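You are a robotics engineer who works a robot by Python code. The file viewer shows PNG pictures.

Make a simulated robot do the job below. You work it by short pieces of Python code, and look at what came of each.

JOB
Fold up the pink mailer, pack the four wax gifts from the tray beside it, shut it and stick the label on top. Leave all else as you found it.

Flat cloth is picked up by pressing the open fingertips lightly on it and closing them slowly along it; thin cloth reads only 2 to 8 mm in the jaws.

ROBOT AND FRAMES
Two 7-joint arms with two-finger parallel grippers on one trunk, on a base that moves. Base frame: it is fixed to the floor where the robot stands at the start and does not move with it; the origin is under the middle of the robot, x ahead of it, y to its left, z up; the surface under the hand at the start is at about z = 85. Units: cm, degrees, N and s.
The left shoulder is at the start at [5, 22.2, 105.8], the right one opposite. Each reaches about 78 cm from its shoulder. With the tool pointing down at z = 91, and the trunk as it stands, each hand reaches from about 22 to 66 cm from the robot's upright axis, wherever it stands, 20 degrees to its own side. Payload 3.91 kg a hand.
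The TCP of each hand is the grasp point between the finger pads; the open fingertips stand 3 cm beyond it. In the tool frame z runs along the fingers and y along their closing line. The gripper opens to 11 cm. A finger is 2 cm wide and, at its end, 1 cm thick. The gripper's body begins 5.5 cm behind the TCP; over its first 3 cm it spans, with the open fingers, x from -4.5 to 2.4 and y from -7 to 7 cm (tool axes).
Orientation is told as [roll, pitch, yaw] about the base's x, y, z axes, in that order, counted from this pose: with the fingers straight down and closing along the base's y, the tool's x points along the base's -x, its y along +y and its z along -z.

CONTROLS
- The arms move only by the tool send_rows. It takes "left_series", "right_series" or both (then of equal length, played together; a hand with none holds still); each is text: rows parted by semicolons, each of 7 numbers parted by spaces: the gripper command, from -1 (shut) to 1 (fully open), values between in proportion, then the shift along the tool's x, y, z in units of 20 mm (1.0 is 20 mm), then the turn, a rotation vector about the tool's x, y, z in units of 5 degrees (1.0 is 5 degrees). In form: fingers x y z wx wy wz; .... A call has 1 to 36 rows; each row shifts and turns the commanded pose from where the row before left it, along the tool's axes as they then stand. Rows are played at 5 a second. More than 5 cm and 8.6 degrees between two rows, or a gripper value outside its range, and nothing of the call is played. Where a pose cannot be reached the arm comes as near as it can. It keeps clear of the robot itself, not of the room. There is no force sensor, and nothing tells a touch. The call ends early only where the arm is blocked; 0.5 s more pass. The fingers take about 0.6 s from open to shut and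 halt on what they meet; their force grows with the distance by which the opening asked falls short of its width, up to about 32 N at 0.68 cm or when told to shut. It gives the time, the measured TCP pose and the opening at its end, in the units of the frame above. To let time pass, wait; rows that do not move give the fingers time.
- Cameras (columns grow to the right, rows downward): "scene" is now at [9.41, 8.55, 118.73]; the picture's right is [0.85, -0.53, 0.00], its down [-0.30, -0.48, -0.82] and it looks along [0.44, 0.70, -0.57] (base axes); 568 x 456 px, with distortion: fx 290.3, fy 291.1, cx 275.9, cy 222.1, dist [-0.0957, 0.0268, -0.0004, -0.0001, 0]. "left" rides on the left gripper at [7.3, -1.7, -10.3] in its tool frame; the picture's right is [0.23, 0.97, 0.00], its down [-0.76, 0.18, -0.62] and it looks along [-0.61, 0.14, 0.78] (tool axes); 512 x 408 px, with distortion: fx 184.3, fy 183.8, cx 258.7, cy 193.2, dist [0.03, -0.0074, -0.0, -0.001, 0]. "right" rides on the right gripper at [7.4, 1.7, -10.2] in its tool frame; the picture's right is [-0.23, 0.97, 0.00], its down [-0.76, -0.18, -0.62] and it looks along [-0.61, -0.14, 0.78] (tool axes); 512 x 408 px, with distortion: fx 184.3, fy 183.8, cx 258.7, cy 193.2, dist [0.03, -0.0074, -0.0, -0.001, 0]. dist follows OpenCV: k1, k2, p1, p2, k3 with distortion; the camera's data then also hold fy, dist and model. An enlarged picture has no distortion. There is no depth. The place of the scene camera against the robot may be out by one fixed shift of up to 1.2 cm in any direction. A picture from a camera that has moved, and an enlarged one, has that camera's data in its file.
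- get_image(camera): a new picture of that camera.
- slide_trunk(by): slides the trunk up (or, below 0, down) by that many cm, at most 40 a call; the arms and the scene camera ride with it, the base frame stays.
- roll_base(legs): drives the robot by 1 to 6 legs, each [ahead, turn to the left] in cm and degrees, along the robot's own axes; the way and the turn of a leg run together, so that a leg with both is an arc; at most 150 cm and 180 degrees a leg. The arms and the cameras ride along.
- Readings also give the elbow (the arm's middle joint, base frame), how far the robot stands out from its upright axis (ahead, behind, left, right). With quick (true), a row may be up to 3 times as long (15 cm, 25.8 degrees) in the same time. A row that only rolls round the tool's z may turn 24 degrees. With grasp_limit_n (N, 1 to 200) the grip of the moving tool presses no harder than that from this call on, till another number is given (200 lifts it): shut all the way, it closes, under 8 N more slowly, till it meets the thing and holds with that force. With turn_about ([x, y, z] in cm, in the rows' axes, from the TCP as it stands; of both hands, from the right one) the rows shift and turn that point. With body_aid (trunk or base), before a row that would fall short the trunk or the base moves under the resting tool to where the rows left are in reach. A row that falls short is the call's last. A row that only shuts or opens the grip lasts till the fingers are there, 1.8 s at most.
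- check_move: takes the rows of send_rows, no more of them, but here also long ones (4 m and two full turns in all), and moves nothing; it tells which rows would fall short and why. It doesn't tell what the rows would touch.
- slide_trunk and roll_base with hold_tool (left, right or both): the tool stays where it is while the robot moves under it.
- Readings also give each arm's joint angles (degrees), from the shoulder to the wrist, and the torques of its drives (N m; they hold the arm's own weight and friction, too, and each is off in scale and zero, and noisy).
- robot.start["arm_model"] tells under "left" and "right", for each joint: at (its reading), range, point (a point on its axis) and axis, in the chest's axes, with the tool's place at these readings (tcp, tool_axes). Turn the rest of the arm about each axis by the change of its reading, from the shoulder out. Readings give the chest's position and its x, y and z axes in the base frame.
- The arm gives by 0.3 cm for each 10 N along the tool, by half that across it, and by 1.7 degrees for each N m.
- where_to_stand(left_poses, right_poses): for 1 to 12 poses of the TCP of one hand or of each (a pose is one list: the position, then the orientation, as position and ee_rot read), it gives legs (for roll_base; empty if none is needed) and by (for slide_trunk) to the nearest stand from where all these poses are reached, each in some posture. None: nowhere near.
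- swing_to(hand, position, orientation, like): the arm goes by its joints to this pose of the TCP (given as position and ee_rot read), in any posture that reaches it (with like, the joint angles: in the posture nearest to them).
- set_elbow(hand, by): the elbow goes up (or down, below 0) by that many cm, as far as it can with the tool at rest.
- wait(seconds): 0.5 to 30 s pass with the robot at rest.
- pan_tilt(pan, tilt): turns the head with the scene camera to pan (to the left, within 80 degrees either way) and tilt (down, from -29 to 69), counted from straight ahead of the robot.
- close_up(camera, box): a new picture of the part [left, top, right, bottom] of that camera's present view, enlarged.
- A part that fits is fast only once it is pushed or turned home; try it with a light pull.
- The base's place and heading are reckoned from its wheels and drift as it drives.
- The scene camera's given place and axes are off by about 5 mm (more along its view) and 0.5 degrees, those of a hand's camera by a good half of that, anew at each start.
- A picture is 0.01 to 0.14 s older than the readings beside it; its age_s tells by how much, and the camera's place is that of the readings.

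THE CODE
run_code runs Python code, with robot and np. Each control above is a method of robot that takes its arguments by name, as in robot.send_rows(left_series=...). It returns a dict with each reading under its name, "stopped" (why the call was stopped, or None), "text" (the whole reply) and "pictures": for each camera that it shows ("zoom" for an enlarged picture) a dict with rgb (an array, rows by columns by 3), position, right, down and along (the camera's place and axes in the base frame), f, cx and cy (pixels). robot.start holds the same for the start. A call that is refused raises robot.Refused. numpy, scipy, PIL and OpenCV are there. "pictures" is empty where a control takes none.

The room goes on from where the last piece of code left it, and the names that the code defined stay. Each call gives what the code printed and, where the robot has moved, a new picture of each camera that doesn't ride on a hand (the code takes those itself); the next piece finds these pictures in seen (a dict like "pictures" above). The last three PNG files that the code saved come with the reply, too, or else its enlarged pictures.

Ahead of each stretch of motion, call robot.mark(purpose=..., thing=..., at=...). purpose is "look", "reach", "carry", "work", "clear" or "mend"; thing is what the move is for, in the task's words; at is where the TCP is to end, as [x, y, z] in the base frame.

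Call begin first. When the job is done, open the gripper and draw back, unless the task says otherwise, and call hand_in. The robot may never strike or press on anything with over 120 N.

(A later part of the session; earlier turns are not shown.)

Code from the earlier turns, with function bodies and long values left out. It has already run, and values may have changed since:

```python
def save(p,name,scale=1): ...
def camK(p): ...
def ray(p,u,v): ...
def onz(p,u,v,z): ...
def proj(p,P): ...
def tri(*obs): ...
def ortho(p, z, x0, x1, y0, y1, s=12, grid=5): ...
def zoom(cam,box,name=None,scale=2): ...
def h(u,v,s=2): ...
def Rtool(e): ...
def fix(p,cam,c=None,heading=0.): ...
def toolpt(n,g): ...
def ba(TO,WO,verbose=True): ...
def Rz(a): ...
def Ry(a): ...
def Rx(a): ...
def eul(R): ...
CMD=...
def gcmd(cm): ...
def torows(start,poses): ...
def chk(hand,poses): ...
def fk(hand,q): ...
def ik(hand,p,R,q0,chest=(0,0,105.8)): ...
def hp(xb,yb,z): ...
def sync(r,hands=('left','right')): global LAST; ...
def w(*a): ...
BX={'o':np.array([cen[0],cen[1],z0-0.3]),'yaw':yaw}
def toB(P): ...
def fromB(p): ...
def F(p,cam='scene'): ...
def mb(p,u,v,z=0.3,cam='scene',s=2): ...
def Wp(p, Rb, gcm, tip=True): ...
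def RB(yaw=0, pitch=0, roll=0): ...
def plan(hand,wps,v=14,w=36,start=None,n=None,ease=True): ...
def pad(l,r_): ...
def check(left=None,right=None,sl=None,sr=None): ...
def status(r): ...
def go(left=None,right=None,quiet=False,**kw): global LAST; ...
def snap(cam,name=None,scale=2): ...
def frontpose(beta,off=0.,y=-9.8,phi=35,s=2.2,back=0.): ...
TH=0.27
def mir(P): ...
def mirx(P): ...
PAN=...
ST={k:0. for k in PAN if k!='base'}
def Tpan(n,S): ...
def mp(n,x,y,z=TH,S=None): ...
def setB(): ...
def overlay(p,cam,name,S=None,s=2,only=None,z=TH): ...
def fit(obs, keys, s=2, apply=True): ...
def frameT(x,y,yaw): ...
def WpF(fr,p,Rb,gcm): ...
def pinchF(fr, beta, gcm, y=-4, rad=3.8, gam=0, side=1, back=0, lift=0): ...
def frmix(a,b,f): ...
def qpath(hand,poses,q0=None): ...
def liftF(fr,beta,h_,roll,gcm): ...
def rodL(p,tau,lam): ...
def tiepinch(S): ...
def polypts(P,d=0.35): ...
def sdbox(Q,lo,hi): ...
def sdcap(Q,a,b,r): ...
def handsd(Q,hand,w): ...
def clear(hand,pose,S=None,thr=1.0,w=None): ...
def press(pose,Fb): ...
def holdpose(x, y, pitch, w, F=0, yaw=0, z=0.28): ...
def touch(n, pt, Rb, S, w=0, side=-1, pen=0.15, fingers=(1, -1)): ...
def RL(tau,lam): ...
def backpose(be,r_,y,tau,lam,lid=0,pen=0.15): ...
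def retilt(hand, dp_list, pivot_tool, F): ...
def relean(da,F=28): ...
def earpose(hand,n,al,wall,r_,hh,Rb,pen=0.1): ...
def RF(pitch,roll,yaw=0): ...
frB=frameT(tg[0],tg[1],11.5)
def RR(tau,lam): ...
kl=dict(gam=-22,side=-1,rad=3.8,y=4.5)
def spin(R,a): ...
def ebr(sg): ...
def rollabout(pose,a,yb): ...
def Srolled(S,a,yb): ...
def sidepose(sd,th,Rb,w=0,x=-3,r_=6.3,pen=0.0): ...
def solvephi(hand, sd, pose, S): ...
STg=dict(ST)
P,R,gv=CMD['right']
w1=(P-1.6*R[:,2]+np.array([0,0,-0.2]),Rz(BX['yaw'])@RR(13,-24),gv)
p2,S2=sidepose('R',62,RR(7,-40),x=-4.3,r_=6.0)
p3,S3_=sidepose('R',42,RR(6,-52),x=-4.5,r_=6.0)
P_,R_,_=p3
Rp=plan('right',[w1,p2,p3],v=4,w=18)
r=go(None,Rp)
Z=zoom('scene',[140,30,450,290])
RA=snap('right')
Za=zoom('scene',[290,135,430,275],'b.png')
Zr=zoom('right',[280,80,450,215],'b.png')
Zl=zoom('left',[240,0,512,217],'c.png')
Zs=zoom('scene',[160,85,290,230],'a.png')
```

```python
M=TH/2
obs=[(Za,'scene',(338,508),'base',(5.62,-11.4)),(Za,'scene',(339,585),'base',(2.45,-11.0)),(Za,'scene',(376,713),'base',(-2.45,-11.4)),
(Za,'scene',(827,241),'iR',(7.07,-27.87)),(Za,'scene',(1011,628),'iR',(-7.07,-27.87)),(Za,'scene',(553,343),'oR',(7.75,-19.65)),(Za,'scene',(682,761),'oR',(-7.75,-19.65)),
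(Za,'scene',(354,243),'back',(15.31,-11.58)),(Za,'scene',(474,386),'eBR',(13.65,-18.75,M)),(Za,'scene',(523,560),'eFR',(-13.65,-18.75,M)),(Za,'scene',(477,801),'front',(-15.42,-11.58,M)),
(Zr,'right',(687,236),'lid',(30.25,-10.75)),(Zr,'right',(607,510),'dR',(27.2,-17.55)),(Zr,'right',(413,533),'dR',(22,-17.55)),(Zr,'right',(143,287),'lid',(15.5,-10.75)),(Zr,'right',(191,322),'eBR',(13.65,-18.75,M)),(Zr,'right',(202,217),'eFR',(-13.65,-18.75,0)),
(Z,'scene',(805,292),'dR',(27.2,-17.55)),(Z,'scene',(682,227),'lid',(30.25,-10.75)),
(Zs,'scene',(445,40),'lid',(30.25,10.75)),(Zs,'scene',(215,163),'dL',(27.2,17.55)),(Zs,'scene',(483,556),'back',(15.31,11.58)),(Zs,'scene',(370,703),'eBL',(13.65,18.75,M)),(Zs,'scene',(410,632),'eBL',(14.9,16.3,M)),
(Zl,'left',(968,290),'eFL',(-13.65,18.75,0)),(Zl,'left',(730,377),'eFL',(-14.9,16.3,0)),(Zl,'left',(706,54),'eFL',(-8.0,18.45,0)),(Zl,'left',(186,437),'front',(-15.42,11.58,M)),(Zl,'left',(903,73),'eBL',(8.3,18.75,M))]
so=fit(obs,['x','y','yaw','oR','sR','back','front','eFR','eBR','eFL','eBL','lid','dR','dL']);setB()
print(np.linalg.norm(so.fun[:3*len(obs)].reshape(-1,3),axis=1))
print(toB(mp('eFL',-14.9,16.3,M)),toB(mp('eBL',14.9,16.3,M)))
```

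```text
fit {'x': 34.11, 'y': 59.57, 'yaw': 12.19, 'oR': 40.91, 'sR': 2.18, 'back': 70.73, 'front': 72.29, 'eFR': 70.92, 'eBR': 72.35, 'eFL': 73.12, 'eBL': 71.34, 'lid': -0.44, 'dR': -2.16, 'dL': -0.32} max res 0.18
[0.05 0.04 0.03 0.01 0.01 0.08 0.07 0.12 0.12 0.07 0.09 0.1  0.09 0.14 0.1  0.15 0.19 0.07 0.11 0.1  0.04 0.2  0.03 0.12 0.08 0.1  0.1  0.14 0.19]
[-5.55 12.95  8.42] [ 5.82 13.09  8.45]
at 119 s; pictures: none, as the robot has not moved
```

```python
def twoear(be,al,dz,sd='L',yaw=-90):
    S=dict(ST);S.update(front=be,back=be);S['eF'+sd]=S['eB'+sd]=al;sg=1 if sd=='L' else -1
    a=toB(mp('eF'+sd,-14.9,16.3*sg,M,S));b=toB(mp('eB'+sd,14.9,16.3*sg,M,S));c=(a+b)/2
    return Wp([c[0],c[1],c[2]+dz],RB(yaw),b[0]-a[0]-0.7),S
pre=Wp([-9.9,6.6,9.5],pinchF(frameT(0,0,0),80,3,**kl)[1],3.2)
La=plan('left',[pinchF(frB,72,3,**kl),pre,Wp([-4.5,10.5,10.6],RB(-90,4,-10),8),Wp([0.14,13.02,9.4],RB(-90),10.65)],v=11,w=30)
for p in La[2:]:
    c=clear('left',p,ST,0.5)
    if c:print(toB(p[0]+3*p[1][:,2]),c)
TE=[(71.5,72,0.0),(73,75,-0.22),(78,84,-0.3),(84,95,-0.33),(89,101,-0.35),(91.5,103,-0.6)]
Lb=[twoear(*a)[0] for a in TE]
for p in Lb:print(toB(p[0]+3*p[1][:,2]),(p[2]+1)*5.5)
t=check(La+Lb,None);print(t)
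if 'every row' in t:
    robot.mark(purpose='reach',thing='left ears of the mailer, to hold both walls upright',at=list(map(float,La[-1][0])))
    r=go(La,None)
    Z=zoom('scene',[110,110,330,300]);overlay(Z,'scene','a.png')
    LA=snap('left');overlay(LA,'left','l.png')
```

```text
[ 0.   13.04  8.43] 10.68689285889769
[-0.   12.8   8.18] 10.11947800109122
[-0.   12.07  7.9 ] 8.43158941380614
[ 0.   11.17  7.51] 6.763101290369838
[-0.   10.68  7.11] 5.58791062365942
[-0.   10.52  6.66] 5.025532781140851
17 rows (step 1): every row is in reach
left tipB [-0.08 12.98  9.62] err [-0.21 -0.02  0.22] rot [-0.3   0.2  -0.19] open 10.68 q [82.5, 36.4, -85.8, 100.9, 84.5, -90.7, -24.0] elb [-13.  39.  31.]
right tipB [ -4.05 -17.26   3.24] err [-0.03  0.08  0.08] rot [ 0.2  -0.1   0.24] open 0.0 q [-22.6, 11.4, 9.9, 112.1, -85.1, 45.0, -172.5] elb [-50. -27.   7.]
t 121.8 stopped None
at 122 s; pictures: scene, a.png, l.png
```

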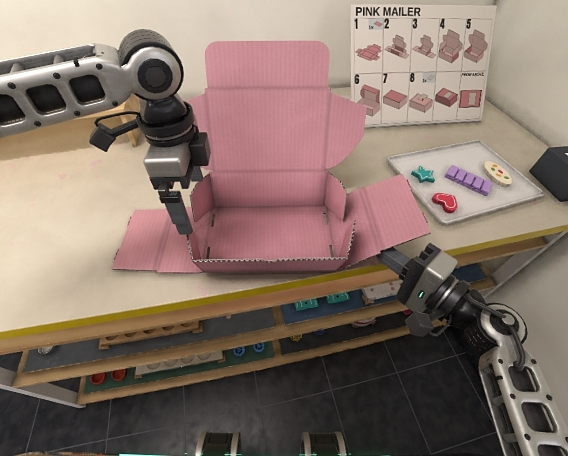

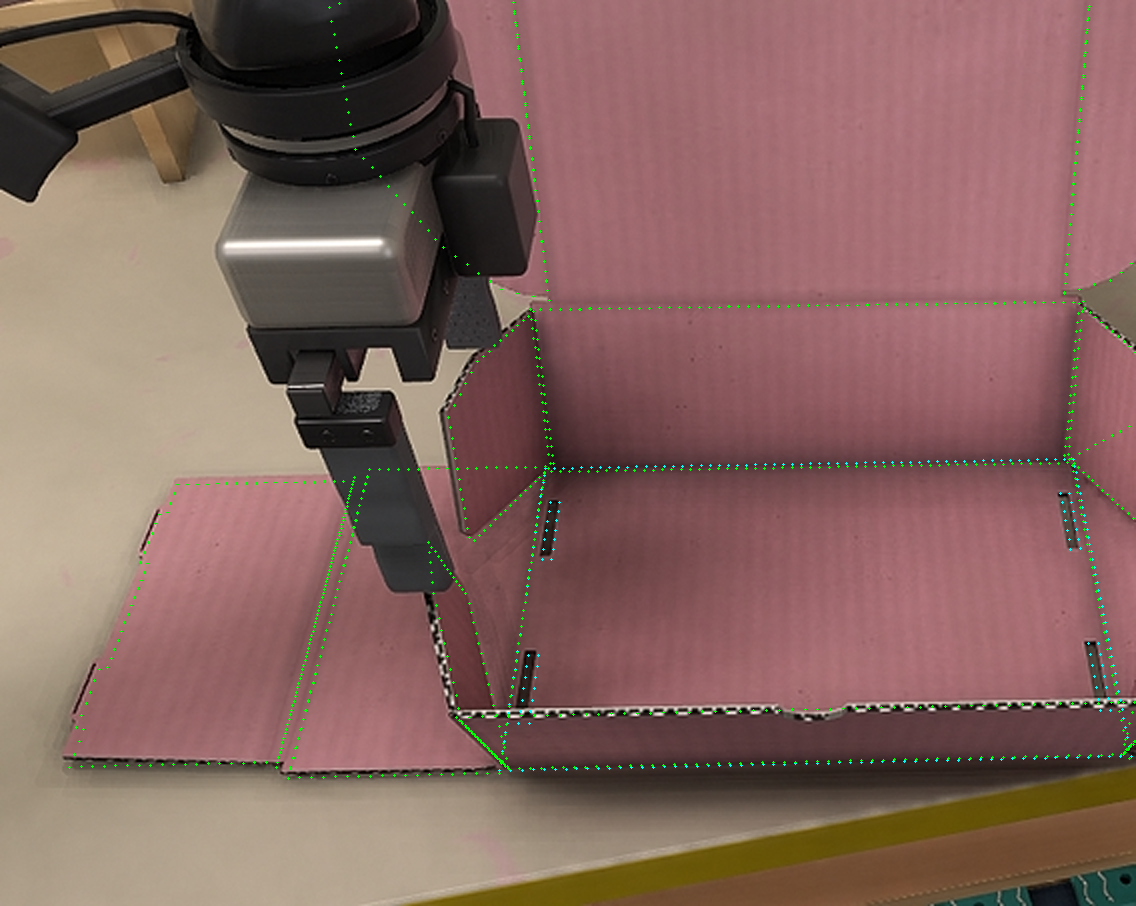

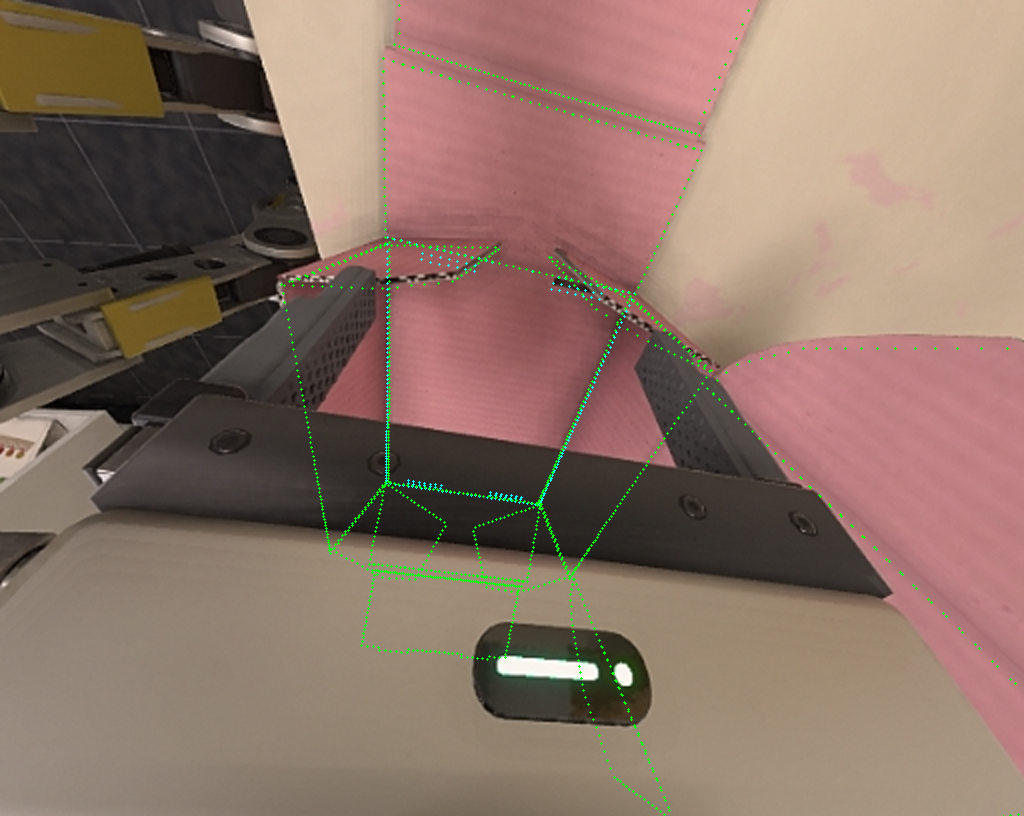

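```python
import inspect
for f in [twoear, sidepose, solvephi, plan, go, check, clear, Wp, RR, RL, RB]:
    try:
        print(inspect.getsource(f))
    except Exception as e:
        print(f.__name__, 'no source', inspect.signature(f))
print(ST); print(BX)
ps=snap('scene','s'); pl=snap('left','l'); pr=snap('right','r')
```

```text
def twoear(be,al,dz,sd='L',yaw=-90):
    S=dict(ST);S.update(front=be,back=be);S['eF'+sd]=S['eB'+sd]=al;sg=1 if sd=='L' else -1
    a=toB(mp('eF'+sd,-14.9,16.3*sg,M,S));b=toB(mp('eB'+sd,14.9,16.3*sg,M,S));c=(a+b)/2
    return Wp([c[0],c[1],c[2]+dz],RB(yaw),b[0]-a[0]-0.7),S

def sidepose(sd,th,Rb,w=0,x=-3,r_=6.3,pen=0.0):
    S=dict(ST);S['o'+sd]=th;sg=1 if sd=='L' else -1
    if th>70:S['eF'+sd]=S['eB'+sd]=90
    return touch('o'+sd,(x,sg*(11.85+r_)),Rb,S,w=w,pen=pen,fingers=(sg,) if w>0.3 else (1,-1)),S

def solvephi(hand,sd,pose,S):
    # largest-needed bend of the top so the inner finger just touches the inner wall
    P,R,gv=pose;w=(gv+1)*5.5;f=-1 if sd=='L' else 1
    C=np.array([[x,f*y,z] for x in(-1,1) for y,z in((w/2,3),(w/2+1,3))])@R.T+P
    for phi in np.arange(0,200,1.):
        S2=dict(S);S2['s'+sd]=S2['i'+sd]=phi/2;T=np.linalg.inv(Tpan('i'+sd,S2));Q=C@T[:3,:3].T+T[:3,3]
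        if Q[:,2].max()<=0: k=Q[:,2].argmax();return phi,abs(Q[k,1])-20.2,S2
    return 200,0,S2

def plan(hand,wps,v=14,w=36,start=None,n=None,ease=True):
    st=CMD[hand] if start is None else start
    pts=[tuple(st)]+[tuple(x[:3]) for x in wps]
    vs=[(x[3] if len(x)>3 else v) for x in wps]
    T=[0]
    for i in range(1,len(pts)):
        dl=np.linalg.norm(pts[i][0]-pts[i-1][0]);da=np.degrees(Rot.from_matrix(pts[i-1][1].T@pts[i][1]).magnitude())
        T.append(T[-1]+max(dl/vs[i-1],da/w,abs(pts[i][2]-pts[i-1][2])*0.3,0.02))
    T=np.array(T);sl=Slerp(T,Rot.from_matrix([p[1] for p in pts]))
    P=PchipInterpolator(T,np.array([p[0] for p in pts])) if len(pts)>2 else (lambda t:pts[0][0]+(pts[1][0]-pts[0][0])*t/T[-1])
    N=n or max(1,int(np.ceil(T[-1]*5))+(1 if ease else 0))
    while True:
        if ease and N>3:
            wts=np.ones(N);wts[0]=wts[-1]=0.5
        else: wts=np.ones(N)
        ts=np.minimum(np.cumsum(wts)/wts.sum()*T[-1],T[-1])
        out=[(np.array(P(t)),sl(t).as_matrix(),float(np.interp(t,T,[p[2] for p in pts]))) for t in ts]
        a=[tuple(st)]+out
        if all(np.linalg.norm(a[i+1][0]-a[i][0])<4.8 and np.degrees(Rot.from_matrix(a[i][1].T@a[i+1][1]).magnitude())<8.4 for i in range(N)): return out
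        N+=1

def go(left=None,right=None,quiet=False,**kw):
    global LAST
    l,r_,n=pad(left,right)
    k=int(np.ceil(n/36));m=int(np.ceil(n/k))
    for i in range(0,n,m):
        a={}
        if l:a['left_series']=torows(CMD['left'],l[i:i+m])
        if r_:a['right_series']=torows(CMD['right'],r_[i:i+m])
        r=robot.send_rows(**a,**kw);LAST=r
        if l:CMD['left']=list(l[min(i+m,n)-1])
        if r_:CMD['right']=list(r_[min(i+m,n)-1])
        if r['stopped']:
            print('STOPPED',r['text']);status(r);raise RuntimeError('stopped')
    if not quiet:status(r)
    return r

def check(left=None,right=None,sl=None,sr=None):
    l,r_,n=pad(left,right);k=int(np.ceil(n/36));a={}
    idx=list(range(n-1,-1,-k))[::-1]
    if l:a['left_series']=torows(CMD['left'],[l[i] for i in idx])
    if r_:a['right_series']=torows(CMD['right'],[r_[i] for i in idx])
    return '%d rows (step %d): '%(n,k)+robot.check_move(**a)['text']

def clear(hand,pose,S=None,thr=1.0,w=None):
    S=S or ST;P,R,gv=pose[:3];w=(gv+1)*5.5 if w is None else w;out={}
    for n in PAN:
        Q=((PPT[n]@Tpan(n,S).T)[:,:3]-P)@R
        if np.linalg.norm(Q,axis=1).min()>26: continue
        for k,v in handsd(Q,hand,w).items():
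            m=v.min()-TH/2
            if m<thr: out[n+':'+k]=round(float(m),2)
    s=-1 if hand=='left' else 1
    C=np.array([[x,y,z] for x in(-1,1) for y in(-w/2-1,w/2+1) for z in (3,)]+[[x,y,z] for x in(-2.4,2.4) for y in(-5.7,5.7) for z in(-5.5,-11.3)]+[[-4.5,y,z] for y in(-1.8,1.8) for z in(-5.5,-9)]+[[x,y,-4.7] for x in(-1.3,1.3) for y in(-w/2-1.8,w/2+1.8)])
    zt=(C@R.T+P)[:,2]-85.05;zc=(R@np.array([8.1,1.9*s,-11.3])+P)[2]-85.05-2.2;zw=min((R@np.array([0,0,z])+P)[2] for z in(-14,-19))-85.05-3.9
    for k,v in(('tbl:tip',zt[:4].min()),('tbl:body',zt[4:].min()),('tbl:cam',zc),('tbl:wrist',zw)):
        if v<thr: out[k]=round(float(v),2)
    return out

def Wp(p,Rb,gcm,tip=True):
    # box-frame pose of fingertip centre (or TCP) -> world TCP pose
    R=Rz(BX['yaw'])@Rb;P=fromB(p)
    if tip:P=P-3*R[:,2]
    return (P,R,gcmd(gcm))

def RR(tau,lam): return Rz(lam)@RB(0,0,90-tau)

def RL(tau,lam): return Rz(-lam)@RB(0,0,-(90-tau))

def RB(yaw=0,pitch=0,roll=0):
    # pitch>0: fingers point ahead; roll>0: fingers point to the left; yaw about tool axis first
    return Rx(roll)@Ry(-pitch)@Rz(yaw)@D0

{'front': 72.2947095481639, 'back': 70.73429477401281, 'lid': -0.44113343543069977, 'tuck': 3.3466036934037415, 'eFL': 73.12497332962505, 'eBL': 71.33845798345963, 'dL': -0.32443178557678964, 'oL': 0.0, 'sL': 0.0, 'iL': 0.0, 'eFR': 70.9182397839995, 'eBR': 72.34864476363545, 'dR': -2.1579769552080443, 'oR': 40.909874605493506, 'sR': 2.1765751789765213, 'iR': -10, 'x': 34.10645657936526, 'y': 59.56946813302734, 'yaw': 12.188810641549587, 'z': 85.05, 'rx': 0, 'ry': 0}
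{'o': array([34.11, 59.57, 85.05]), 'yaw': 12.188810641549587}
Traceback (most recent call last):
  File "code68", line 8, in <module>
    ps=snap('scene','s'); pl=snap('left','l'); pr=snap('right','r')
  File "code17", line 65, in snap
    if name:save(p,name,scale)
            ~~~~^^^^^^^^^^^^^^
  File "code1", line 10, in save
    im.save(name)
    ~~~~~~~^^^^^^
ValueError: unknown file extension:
at 122 s; pictures: none, as the robot has not moved
```

```python
ps=snap('scene','s.png'); pl=snap('left','l.png'); pr=snap('right','r.png')
```

```text
at 122 s; pictures: s.png, l.png, r.png
```

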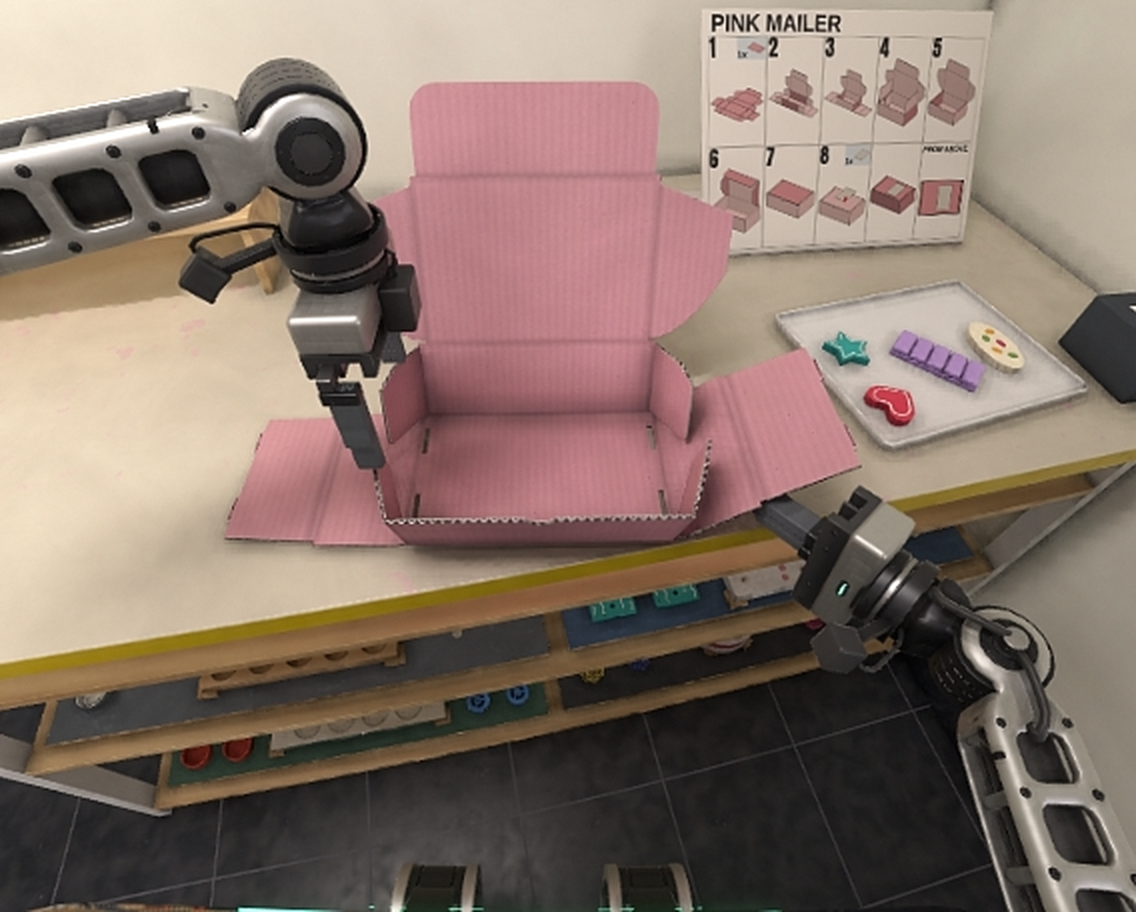

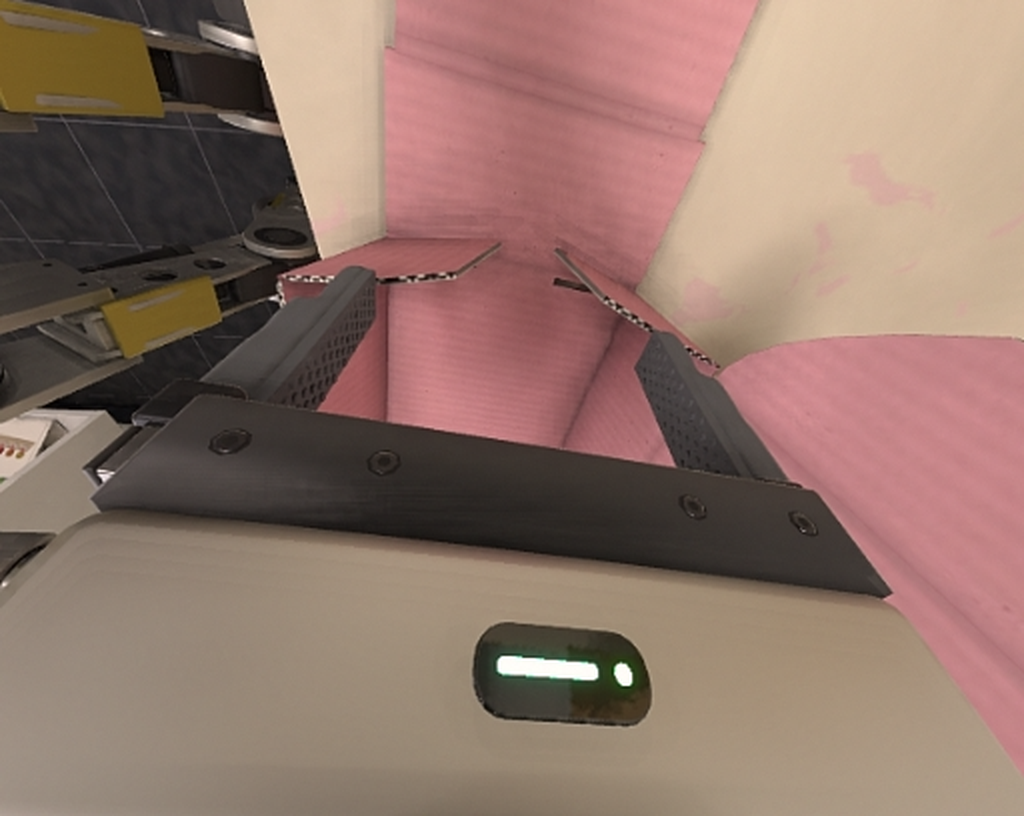

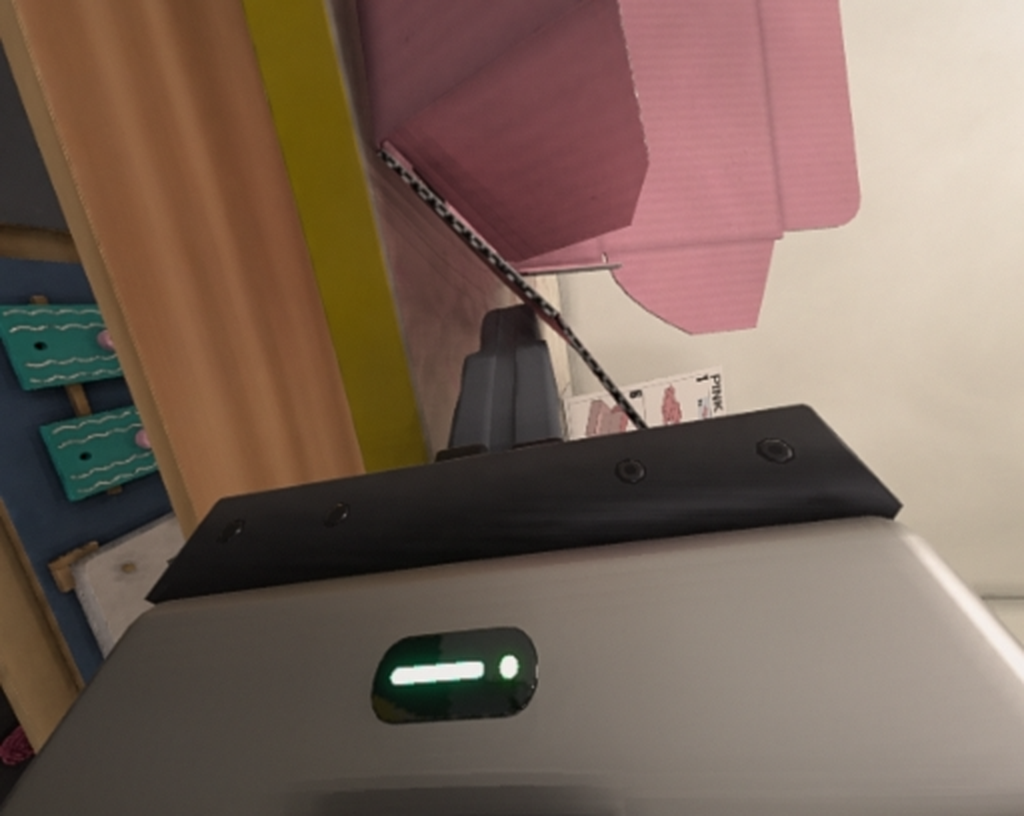

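```python
for k,v in PAN.items(): print(k,v[:3],np.round(v[3],2).tolist())
for L_ in Lb: print(toB(L_[0]+3*L_[1][:,2]).round(2),round((L_[2]+1)*5.5,2))
def earmin(be,th,sd='R'):
    # smallest ear angle at which ear clears outer wall
    for al in np.arange(40,100,0.5):
        S=dict(ST);S.update(front=be,back=be);S['eF'+sd]=al;S['o'+sd]=th
        P=np.array(PAN['eF'+sd][3]);W=np.array([mp('eF'+sd,x,y,0,S) for x,y in P if abs(y)>12.5])
        T=np.linalg.inv(Tpan('o'+sd,S));Q=W@T[:3,:3].T+T[:3,3]
        if Q[:,2].min()>=TH: return al
for be in(72,78,84,88,90,91.5):
    print(be,[ (th,earmin(be,th)) for th in(20,41,50,60,70,80,88)])
```

```text
base (None, None, None) [[-7.65, -11.85], [-7.65, 11.85], [7.65, 11.85], [7.65, -11.85]]
front ('base', (-7.65, 0), (0, 1)) [[-7.65, -11.58], [-15.42, -11.58], [-15.42, 11.58], [-7.65, 11.58]]
back ('base', (7.65, 0), (0, -1)) [[7.65, -11.58], [15.31, -11.58], [15.31, 11.58], [7.65, 11.58]]
lid ('back', (15.31, 0), (0, -1)) [[15.31, -10.75], [30.25, -10.75], [30.25, 10.75], [15.31, 10.75]]
tuck ('lid', (30.25, 0), (0, -1)) [[30.25, -10.15], [35.6, -10.15], [36.9, -9.6], [37.37, -8.4], [37.37, 8.4], [36.9, 9.6], [35.6, 10.15], [30.25, 10.15]]
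eFL ('front', (0, 11.58), (1, 0)) [[-8.0, 11.58], [-8.0, 18.45], [-8.3, 18.75], [-13.65, 18.75], [-14.9, 16.3], [-15.2, 11.58]]
eBL ('back', (0, 11.58), (1, 0)) [[8.0, 11.58], [8.0, 18.45], [8.3, 18.75], [13.65, 18.75], [14.9, 16.3], [15.2, 11.58]]
dL ('lid', (0, 10.75), (1, 0)) [[15.7, 10.75], [16.2, 12.65], [18.0, 14.75], [22.0, 17.55], [27.2, 17.55], [29.55, 10.75]]
oL ('base', (0, 11.85), (1, 0)) [[-7.75, 11.85], [-7.75, 19.65], [7.75, 19.65], [7.75, 11.85]]
sL ('oL', (0, 19.65), (1, 0)) [[-7.3, 19.65], [-7.3, 20.2], [7.3, 20.2], [7.3, 19.65]]
iL ('sL', (0, 20.2), (1, 0)) [[-7.07, 20.2], [-7.07, 27.87], [-5.45, 27.87], [-5.35, 28.17], [-2.7, 28.17], [-2.6, 27.87], [2.6, 27.87], [2.7, 28.17], [5.35, 28.17], [5.45, 27.87], [7.07, 27.87], [7.07, 20.2]]
eFR ('front', (0, -11.58), (-1, 0)) [[-8.0, -11.58], [-8.0, -18.45], [-8.3, -18.75], [-13.65, -18.75], [-14.9, -16.3], [-15.2, -11.58]]
eBR ('back', (0, -11.58), (-1, 0)) [[8.0, -11.58], [8.0, -18.45], [8.3, -18.75], [13.65, -18.75], [14.9, -16.3], [15.2, -11.58]]
dR ('lid', (0, -10.75), (-1, 0)) [[15.7, -10.75], [16.2, -12.65], [18.0, -14.75], [22.0, -17.55], [27.2, -17.55], [29.55, -10.75]]
oR ('base', (0, -11.85), (-1, 0)) [[-7.75, -11.85], [-7.75, -19.65], [7.75, -19.65], [7.75, -11.85]]
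sR ('oR', (0, -19.65), (-1, 0)) [[-7.3, -19.65], [-7.3, -20.2], [7.3, -20.2], [7.3, -19.65]]
iR ('sR', (0, -20.2), (-1, 0)) [[-7.07, -20.2], [-7.07, -27.87], [-5.45, -27.87], [-5.35, -28.17], [-2.7, -28.17], [-2.6, -27.87], [2.6, -27.87], [2.7, -28.17], [5.35, -28.17], [5.45, -27.87], [7.07, -27.87], [7.07, -20.2]]
[ 0.   13.04  8.43] 10.69
[-0.   12.8   8.18] 10.12
[-0.   12.07  7.9 ] 8.43
[ 0.   11.17  7.51] 6.76
[-0.   10.68  7.11] 5.59
[-0.   10.52  6.66] 5.03
72 [(20, np.float64(46.0)), (41, np.float64(68.5)), (50, np.float64(74.0)), (60, np.float64(78.5)), (70, np.float64(83.0)), (80, np.float64(86.5)), (88, np.float64(89.5))]
78 [(20, np.float64(55.5)), (41, np.float64(74.0)), (50, np.float64(78.5)), (60, np.float64(82.0)), (70, np.float64(85.0)), (80, np.float64(87.5)), (88, np.float64(89.5))]
84 [(20, np.float64(68.5)), (41, np.float64(80.5)), (50, np.float64(83.0)), (60, np.float64(85.5)), (70, np.float64(87.0)), (80, np.float64(88.5)), (88, np.float64(90.0))]
88 [(20, np.float64(79.0)), (41, np.float64(85.0)), (50, np.float64(86.5)), (60, np.float64(87.5)), (70, np.float64(88.5)), (80, np.float64(89.5)), (88, np.float64(90.0))]
90 [(20, np.float64(84.5)), (41, np.float64(87.5)), (50, np.float64(88.0)), (60, np.float64(88.5)), (70, np.float64(89.5)), (80, np.float64(90.0)), (88, np.float64(90.0))]
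91.5 [(20, np.float64(88.5)), (41, np.float64(89.0)), (50, np.float64(89.5)), (60, np.float64(89.5)), (70, np.float64(90.0)), (80, np.float64(90.0)), (88, np.float64(90.0))]
at 122 s; pictures: none, as the robot has not moved
```

```python
print('cur R tip',toB(CMD['right'][0]+3*CMD['right'][1][:,2]))
for th in(41,45,50,56,62,70,78,84,88):
    for (tau,lam) in ((6,-52),(6,-45),(10,-35)):
        p,S=sidepose('R',th,RR(tau,lam),x=-4,r_=6.2)
        S.update(front=91,back=91,eFR=89,eBR=89)
        outs=[]
        for top in(-20,-10,0):
            S.update(sR=top/2,iR=top/2); c=clear('right',p,S,thr=1.5)
            outs.append({k:v for k,v in c.items() if not k.startswith('oR:f')})
        print(th,tau,lam,toB(p[0]+3*p[1][:,2]).round(2),outs)
for a in TE:
    p,S=twoear(*a);print(a,{k:v for k,v in clear('left',p,S,thr=2).items()})
```

```text
cur R tip [ -4.01 -17.35   3.15]
41 6 -52 [ -3.52 -17.44   3.2 ] [{'sR:f+': 0.26, 'iR:f+': 0.42, 'iR:body': 1.18, 'tbl:body': -1.58, 'tbl:wrist': 1.07}, {'sR:f+': 0.26, 'iR:f+': 0.47, 'iR:body': 1.07, 'tbl:body': -1.58, 'tbl:wrist': 1.07}, {'sR:f+': 0.26, 'iR:f+': 0.51, 'iR:body': 1.29, 'tbl:body': -1.58, 'tbl:wrist': 1.07}]
41 6 -45 [ -3.44 -17.36   3.19] [{'sR:f+': 0.38, 'iR:f+': 0.46, 'iR:body': 0.24, 'tbl:body': -1.59, 'tbl:wrist': 1.07}, {'sR:f+': 0.39, 'iR:f+': 0.51, 'iR:body': 0.14, 'tbl:body': -1.59, 'tbl:wrist': 1.07}, {'sR:f+': 0.41, 'iR:f+': 0.55, 'iR:body': 0.93, 'tbl:body': -1.59, 'tbl:wrist': 1.07}]
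41 10 -35 [ -3.41 -17.28   3.18] [{'sR:f+': 0.37, 'iR:f+': 0.37, 'iR:body': -0.9, 'tbl:body': -0.95}, {'sR:f+': 0.42, 'iR:f+': 0.41, 'iR:body': -0.83, 'tbl:body': -0.95}, {'sR:f+': 0.45, 'iR:f+': 0.46, 'iR:body': 0.01, 'tbl:body': -0.95}]
45 6 -52 [ -3.51 -17.16   3.54] [{'sR:f+': 0.36, 'iR:f+': 0.53, 'iR:body': 1.12, 'tbl:body': -1.24, 'tbl:wrist': 1.41}, {'sR:f+': 0.36, 'iR:f+': 0.57, 'iR:body': 1.03, 'tbl:body': -1.24, 'tbl:wrist': 1.41}, {'sR:f+': 0.36, 'iR:f+': 0.61, 'tbl:body': -1.24, 'tbl:wrist': 1.41}]
45 6 -45 [ -3.43 -17.09   3.53] [{'sR:f+': 0.49, 'iR:f+': 0.58, 'iR:body': 0.19, 'tbl:body': -1.25, 'tbl:wrist': 1.41}, {'sR:f+': 0.51, 'iR:f+': 0.62, 'iR:body': 0.34, 'tbl:body': -1.25, 'tbl:wrist': 1.41}, {'sR:f+': 0.52, 'iR:f+': 0.66, 'iR:body': 1.46, 'tbl:body': -1.25, 'tbl:wrist': 1.41}]
45 10 -35 [ -3.39 -17.01   3.52] [{'sR:f+': 0.49, 'iR:f+': 0.49, 'iR:body': -0.96, 'tbl:body': -0.62}, {'sR:f+': 0.54, 'iR:f+': 0.54, 'iR:body': -0.43, 'tbl:body': -0.62}, {'sR:f+': 0.58, 'iR:f+': 0.59, 'iR:body': 0.58, 'tbl:body': -0.62}]
50 6 -52 [ -3.51 -16.79   3.94] [{'sR:f+': 0.49, 'iR:f+': 0.65, 'iR:body': 1.05, 'tbl:body': -0.84}, {'sR:f+': 0.49, 'iR:f+': 0.69, 'iR:body': 1.37, 'tbl:body': -0.84}, {'sR:f+': 0.49, 'iR:f+': 0.73, 'tbl:body': -0.84}]
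50 6 -45 [ -3.42 -16.72   3.93] [{'sR:f+': 0.63, 'iR:f+': 0.7, 'iR:body': 0.1, 'tbl:body': -0.85}, {'sR:f+': 0.65, 'iR:f+': 0.74, 'iR:body': 1.04, 'tbl:body': -0.85}, {'sR:f+': 0.66, 'iR:f+': 0.79, 'tbl:body': -0.85}]
50 10 -35 [ -3.38 -16.64   3.92] [{'sR:f+': 0.66, 'iR:f+': 0.65, 'iR:body': -0.71, 'tbl:body': -0.22}, {'sR:f+': 0.7, 'iR:f+': 0.7, 'iR:body': 0.14, 'tbl:body': -0.22}, {'sR:f+': 0.73, 'iR:f+': 0.75, 'iR:body': 1.27, 'tbl:body': -0.22}]
56 6 -52 [ -3.5  -16.3    4.38] [{'sR:f+': 0.64, 'iR:f+': 0.77, 'iR:body': 1.15, 'tbl:body': -0.4}, {'sR:f+': 0.64, 'iR:f+': 0.81, 'tbl:body': -0.4}, {'sR:f+': 0.64, 'iR:f+': 0.85, 'tbl:body': -0.4}]
56 6 -45 [ -3.42 -16.22   4.38] [{'sR:f+': 0.79, 'iR:f+': 0.85, 'iR:body': 0.71, 'tbl:body': -0.4}, {'sR:f+': 0.81, 'iR:f+': 0.9, 'tbl:body': -0.4}, {'sR:f+': 0.82, 'iR:f+': 0.94, 'tbl:body': -0.4}]
56 10 -35 [ -3.36 -16.14   4.36] [{'sR:f+': 0.85, 'iR:f+': 0.85, 'iR:body': -0.15, 'tbl:body': 0.22}, {'sR:f+': 0.89, 'iR:f+': 0.9, 'iR:body': 0.98, 'tbl:body': 0.22}, {'sR:f+': 0.91, 'iR:f+': 0.94, 'tbl:body': 0.22}]
62 6 -52 [ -3.49 -15.76   4.79] [{'sR:f+': 0.79, 'iR:f+': 0.89, 'tbl:body': 0.01}, {'sR:f+': 0.79, 'iR:f+': 0.94, 'tbl:body': 0.01}, {'sR:f+': 0.79, 'iR:f+': 0.98, 'tbl:body': 0.01}]
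62 6 -45 [ -3.41 -15.69   4.78] [{'sR:f+': 0.95, 'iR:f+': 1.0, 'tbl:body': 0.0}, {'sR:f+': 0.97, 'iR:f+': 1.05, 'tbl:body': 0.0}, {'sR:f+': 0.97, 'iR:f+': 1.09, 'tbl:body': 0.0}]
62 10 -35 [ -3.35 -15.61   4.75] [{'sR:f+': 0.99, 'iR:f+': 1.04, 'iR:body': 0.65, 'tbl:body': 0.62}, {'sR:f+': 0.99, 'iR:f+': 1.08, 'tbl:body': 0.62}, {'sR:f+': 0.99, 'iR:f+': 1.13, 'tbl:body': 0.62}]
70 6 -52 [ -3.48 -15.     5.28] [{'sR:f+': 0.96, 'iR:f+': 1.04, 'tbl:body': 0.5}, {'sR:f+': 0.96, 'iR:f+': 1.09, 'tbl:body': 0.5}, {'sR:f+': 0.96, 'iR:f+': 1.13, 'tbl:body': 0.5}]
70 6 -45 [ -3.4  -14.93   5.27] [{'sR:f+': 1.0, 'iR:f+': 1.19, 'tbl:body': 0.49}, {'sR:f+': 1.0, 'iR:f+': 1.23, 'tbl:body': 0.49}, {'sR:f+': 1.0, 'iR:f+': 1.28, 'tbl:body': 0.49}]
70 10 -35 [ -3.33 -14.84   5.22] [{'sR:f+': 1.02, 'iR:f+': 1.27, 'tbl:body': 1.08}, {'sR:f+': 1.02, 'iR:f+': 1.31, 'tbl:body': 1.08}, {'sR:f+': 1.02, 'iR:f+': 1.36, 'tbl:body': 1.08}]
78 6 -52 [ -3.47 -14.16   5.71] [{'sR:f+': 0.88, 'iR:f+': 1.17, 'tbl:body': 0.93}, {'sR:f+': 0.88, 'iR:f+': 1.22, 'tbl:body': 0.93}, {'sR:f+': 0.88, 'iR:f+': 1.26, 'tbl:body': 0.93}]
78 6 -45 [ -3.38 -14.09   5.7 ] [{'sR:f+': 0.9, 'iR:f+': 1.34, 'tbl:body': 0.92}, {'sR:f+': 0.9, 'iR:f+': 1.39, 'tbl:body': 0.92}, {'sR:f+': 0.9, 'iR:f+': 1.42, 'tbl:body': 0.92}]
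78 10 -35 [ -3.31 -14.01   5.62] [{'sR:f+': 0.96, 'iR:f+': 1.42, 'tbl:body': 1.48}, {'sR:f+': 0.96, 'iR:f+': 1.44, 'tbl:body': 1.48}, {'sR:f+': 0.96, 'iR:f+': 1.46, 'tbl:body': 1.48}]
84 6 -52 [ -3.45 -13.49   6.  ] [{'eFR:f+': 0.87, 'eFR:f-': 0.95, 'sR:f+': 0.75, 'iR:f+': 1.25, 'tbl:body': 1.21}, {'eFR:f+': 0.87, 'eFR:f-': 0.95, 'sR:f+': 0.75, 'iR:f+': 1.27, 'tbl:body': 1.21}, {'eFR:f+': 0.87, 'eFR:f-': 0.95, 'sR:f+': 0.75, 'iR:f+': 1.28, 'tbl:body': 1.21}]
84 6 -45 [ -3.37 -13.42   5.98] [{'eFR:f+': 0.88, 'eFR:f-': 0.96, 'sR:f+': 0.77, 'iR:f+': 1.27, 'tbl:body': 1.2}, {'eFR:f+': 0.88, 'eFR:f-': 0.96, 'sR:f+': 0.77, 'iR:f+': 1.29, 'tbl:body': 1.2}, {'eFR:f+': 0.88, 'eFR:f-': 0.96, 'sR:f+': 0.77, 'iR:f+': 1.3, 'tbl:body': 1.2}]
84 10 -35 [ -3.3  -13.35   5.88] [{'eFR:f+': 0.87, 'eFR:f-': 1.01, 'sR:f+': 0.86, 'iR:f+': 1.35}, {'eFR:f+': 0.87, 'eFR:f-': 1.01, 'sR:f+': 0.86, 'iR:f+': 1.37}, {'eFR:f+': 0.87, 'eFR:f-': 1.01, 'sR:f+': 0.86, 'iR:f+': 1.38}]
88 6 -52 [ -3.44 -13.02   6.16] [{'eFR:f+': 0.42, 'eFR:f-': 0.49, 'sR:f+': 0.64, 'iR:f+': 1.15, 'tbl:body': 1.37}, {'eFR:f+': 0.42, 'eFR:f-': 0.49, 'sR:f+': 0.64, 'iR:f+': 1.17, 'tbl:body': 1.37}, {'eFR:f+': 0.42, 'eFR:f-': 0.49, 'sR:f+': 0.64, 'iR:f+': 1.18, 'tbl:body': 1.37}]
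88 6 -45 [ -3.36 -12.95   6.14] [{'eFR:f+': 0.43, 'eFR:f-': 0.5, 'sR:f+': 0.66, 'iR:f+': 1.18, 'tbl:body': 1.36}, {'eFR:f+': 0.43, 'eFR:f-': 0.5, 'sR:f+': 0.66, 'iR:f+': 1.19, 'tbl:body': 1.36}, {'eFR:f+': 0.43, 'eFR:f-': 0.5, 'sR:f+': 0.66, 'iR:f+': 1.2, 'tbl:body': 1.36}]
88 10 -35 [ -3.29 -12.89   6.03] [{'eFR:f+': 0.42, 'eFR:f-': 0.57, 'sR:f+': 0.77, 'iR:f+': 1.27}, {'eFR:f+': 0.42, 'eFR:f-': 0.57, 'sR:f+': 0.77, 'iR:f+': 1.29}, {'eFR:f+': 0.42, 'eFR:f-': 0.57, 'sR:f+': 0.77, 'iR:f+': 1.3}]
(71.5, 72, 0.0) {'eFL:f-': -0.13, 'eBL:f+': -0.13}
(73, 75, -0.22) {'eFL:f-': -0.35, 'eBL:f+': -0.35}
(78, 84, -0.3) {'eFL:f-': -0.43, 'eBL:f+': -0.43}
(84, 95, -0.33) {'eFL:f-': -0.46, 'eBL:f+': -0.46}
(89, 101, -0.35) {'eFL:f-': -0.5, 'eBL:f+': -0.5}
(91.5, 103, -0.6) {'lid:body': 1.37, 'eFL:f-': -0.62, 'eBL:f+': -0.53, 'dL:body': 1.37}
at 122 s; pictures: none, as the robot has not moved
```

```python
def rside(th,tau=6,lam=-52,x=-4.45,r_=6.15): return sidepose('R',th,RR(tau,lam),x=x,r_=r_)[0]
print(toB(rside(41)[0]+3*rside(41)[1][:,2]))
L1=plan('left',[Lb[0]+(4,),Lb[1]+(1.5,),Lb[2]+(1.5,),Lb[3]+(1.5,)],n=14)
R1=plan('right',[rside(46),rside(52)],n=9)
R1=[tuple(CMD['right'])]*5+R1
print(check(L1,R1))
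robot.mark(purpose='work',thing='mailer: front and back walls upright by their left ears, right side wall up',at=list(map(float,Lb[5][0])))
r=go(L1,R1)
ps=snap('scene','s.png'); pl=snap('left','l.png'); pr=snap('right','r.png')
```

```text
[ -3.97 -17.4    3.16]
14 rows (step 1): every row is in reach
left tipB [-0.05 11.    7.84] err [-0.04 -0.17  0.33] rot [ 0.    0.2  -0.29] open 6.72 q [80.8, 32.9, -86.6, 99.3, 82.4, -89.5, -22.3] elb [-13.  37.  30.]
right tipB [ -3.82 -16.55   4.04] err [ 0.14  0.04 -0.03] rot [ 0.2  -0.1   0.01] open 0.0 q [-22.5, 10.9, 9.3, 114.0, -87.7, 44.5, -169.9] elb [-50. -27.   6.]
t 125.3 stopped None
at 125 s; pictures: scene, s.png, l.png, r.png
```

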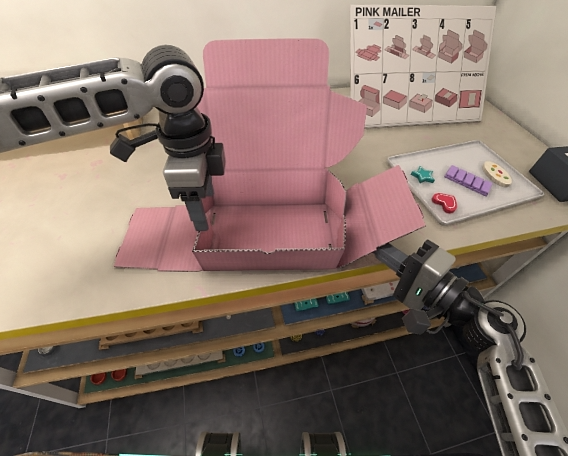

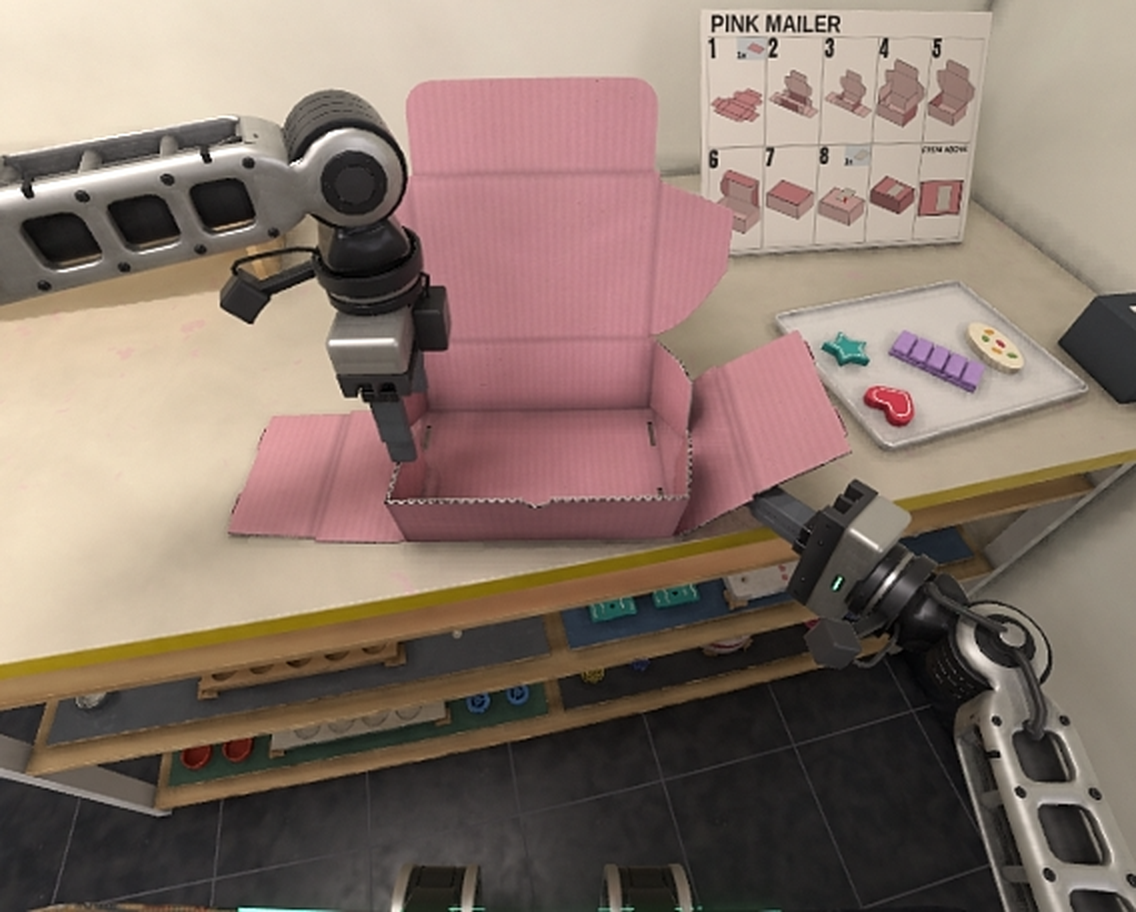

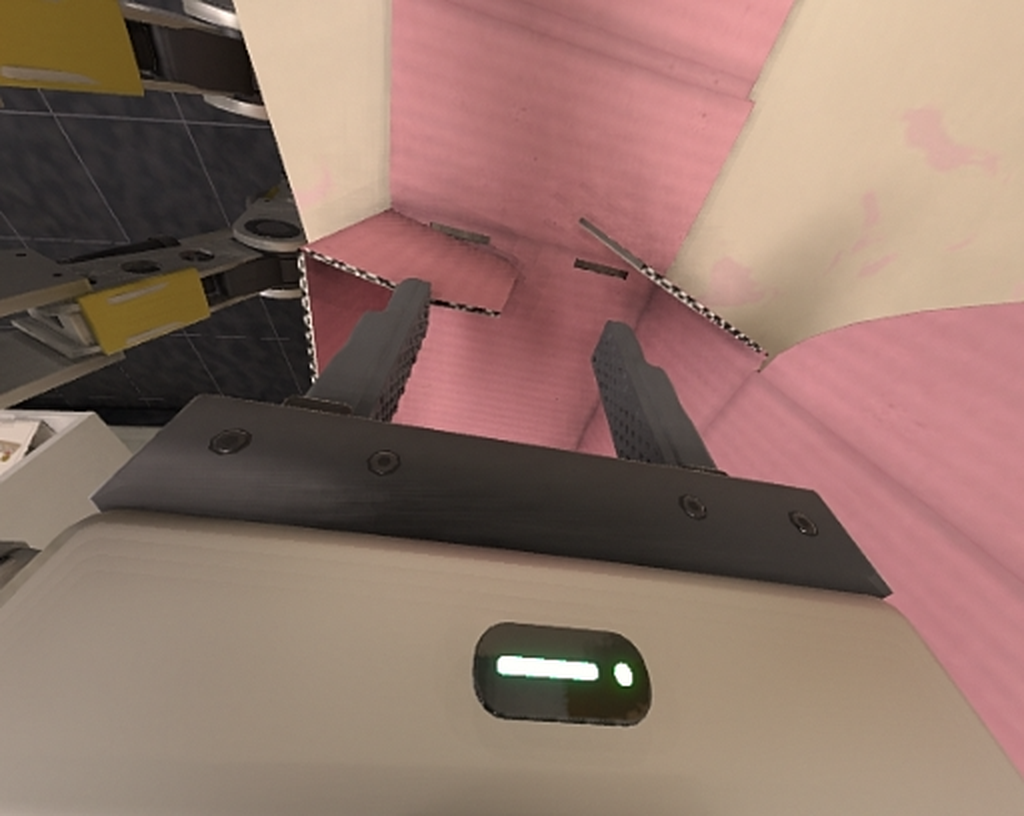

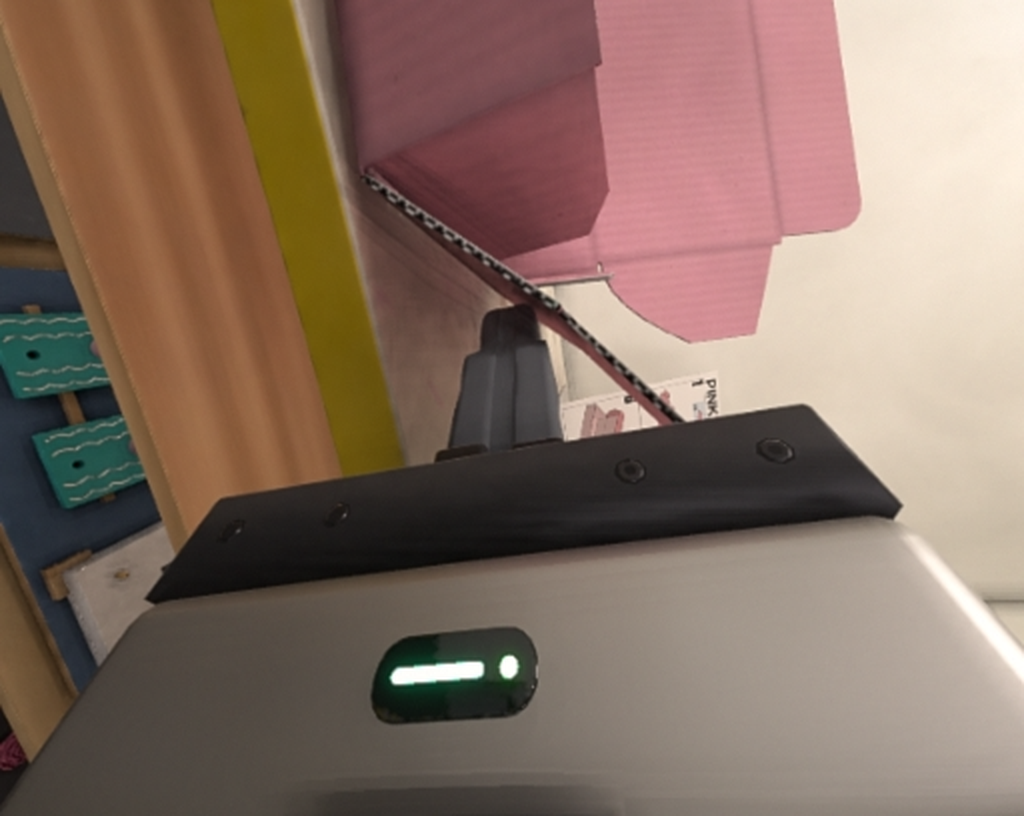

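```python
ST.update(front=84,eFL=97,oR=52,eFR=84)
obs=[(ps,'scene',(229,533),'iL',(-7.07,27.87)),
(ps,'scene',(266,416),'iL',(7.07,27.87)),
(ps,'scene',(404,541),'base',(-7.65,11.85,0)),
(ps,'scene',(680,535),'base',(-7.65,-11.85,0)),
(ps,'scene',(386,502),'front',(-15.42,11.58,M)),
(ps,'scene',(691,496),'front',(-15.42,-11.58,M)),
(ps,'scene',(410,175),'lid',(30.25,10.75)),
(ps,'scene',(659,174),'lid',(30.25,-10.75)),
(pl,'left',(303,251),'front',(-15.3,11.58,M)),
(pl,'left',(501,315),'eFL',(-14.9,16.3,M)),
(pl,'left',(642,266),'eBL',(14.9,16.3,M)),
(pl,'left',(582,220),'eBL',(13.65,18.75,M)),
(pl,'left',(767,354),'back',(15.2,11.58,M)),
(pl,'left',(753,101),'oL',(7.75,19.65)),
(pl,'left',(391,208),'oL',(-7.75,11.85)),
]
so=fit(obs,['x','y','yaw','front','back','lid','eFL','eBL']);print(so.fun.round(2))
overlay(ps,'scene','s.png');overlay(pl,'left','l.png');overlay(pr,'right','r.png')
```

```text
fit {'x': 34.8, 'y': 59.99, 'yaw': 12.09, 'front': 86.05, 'back': 87.68, 'lid': -24.78, 'eFL': 94.87, 'eBL': 66.52} max res 1.64
[ 0.05  0.13  0.12 -0.36  0.04 -0.24  0.02 -0.08 -0.02  0.54  0.05  0.33  0.16 -0.61 -0.18  0.22 -0.59  0.26 -0.13  0.62  0.3   0.02  0.57  0.04 -0.06 -0.53
  0.32 -0.12  1.64 -0.83 -0.29 -0.66  0.   -0.08 -0.74  0.1  -0.28  1.06 -0.55  0.17 -0.27  0.03  0.15 -0.07 -0.01  0.    0.   -0.    0.    0.   -0.   -0.
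 -0.  ]
at 125 s; pictures: s.png, l.png, r.png
```

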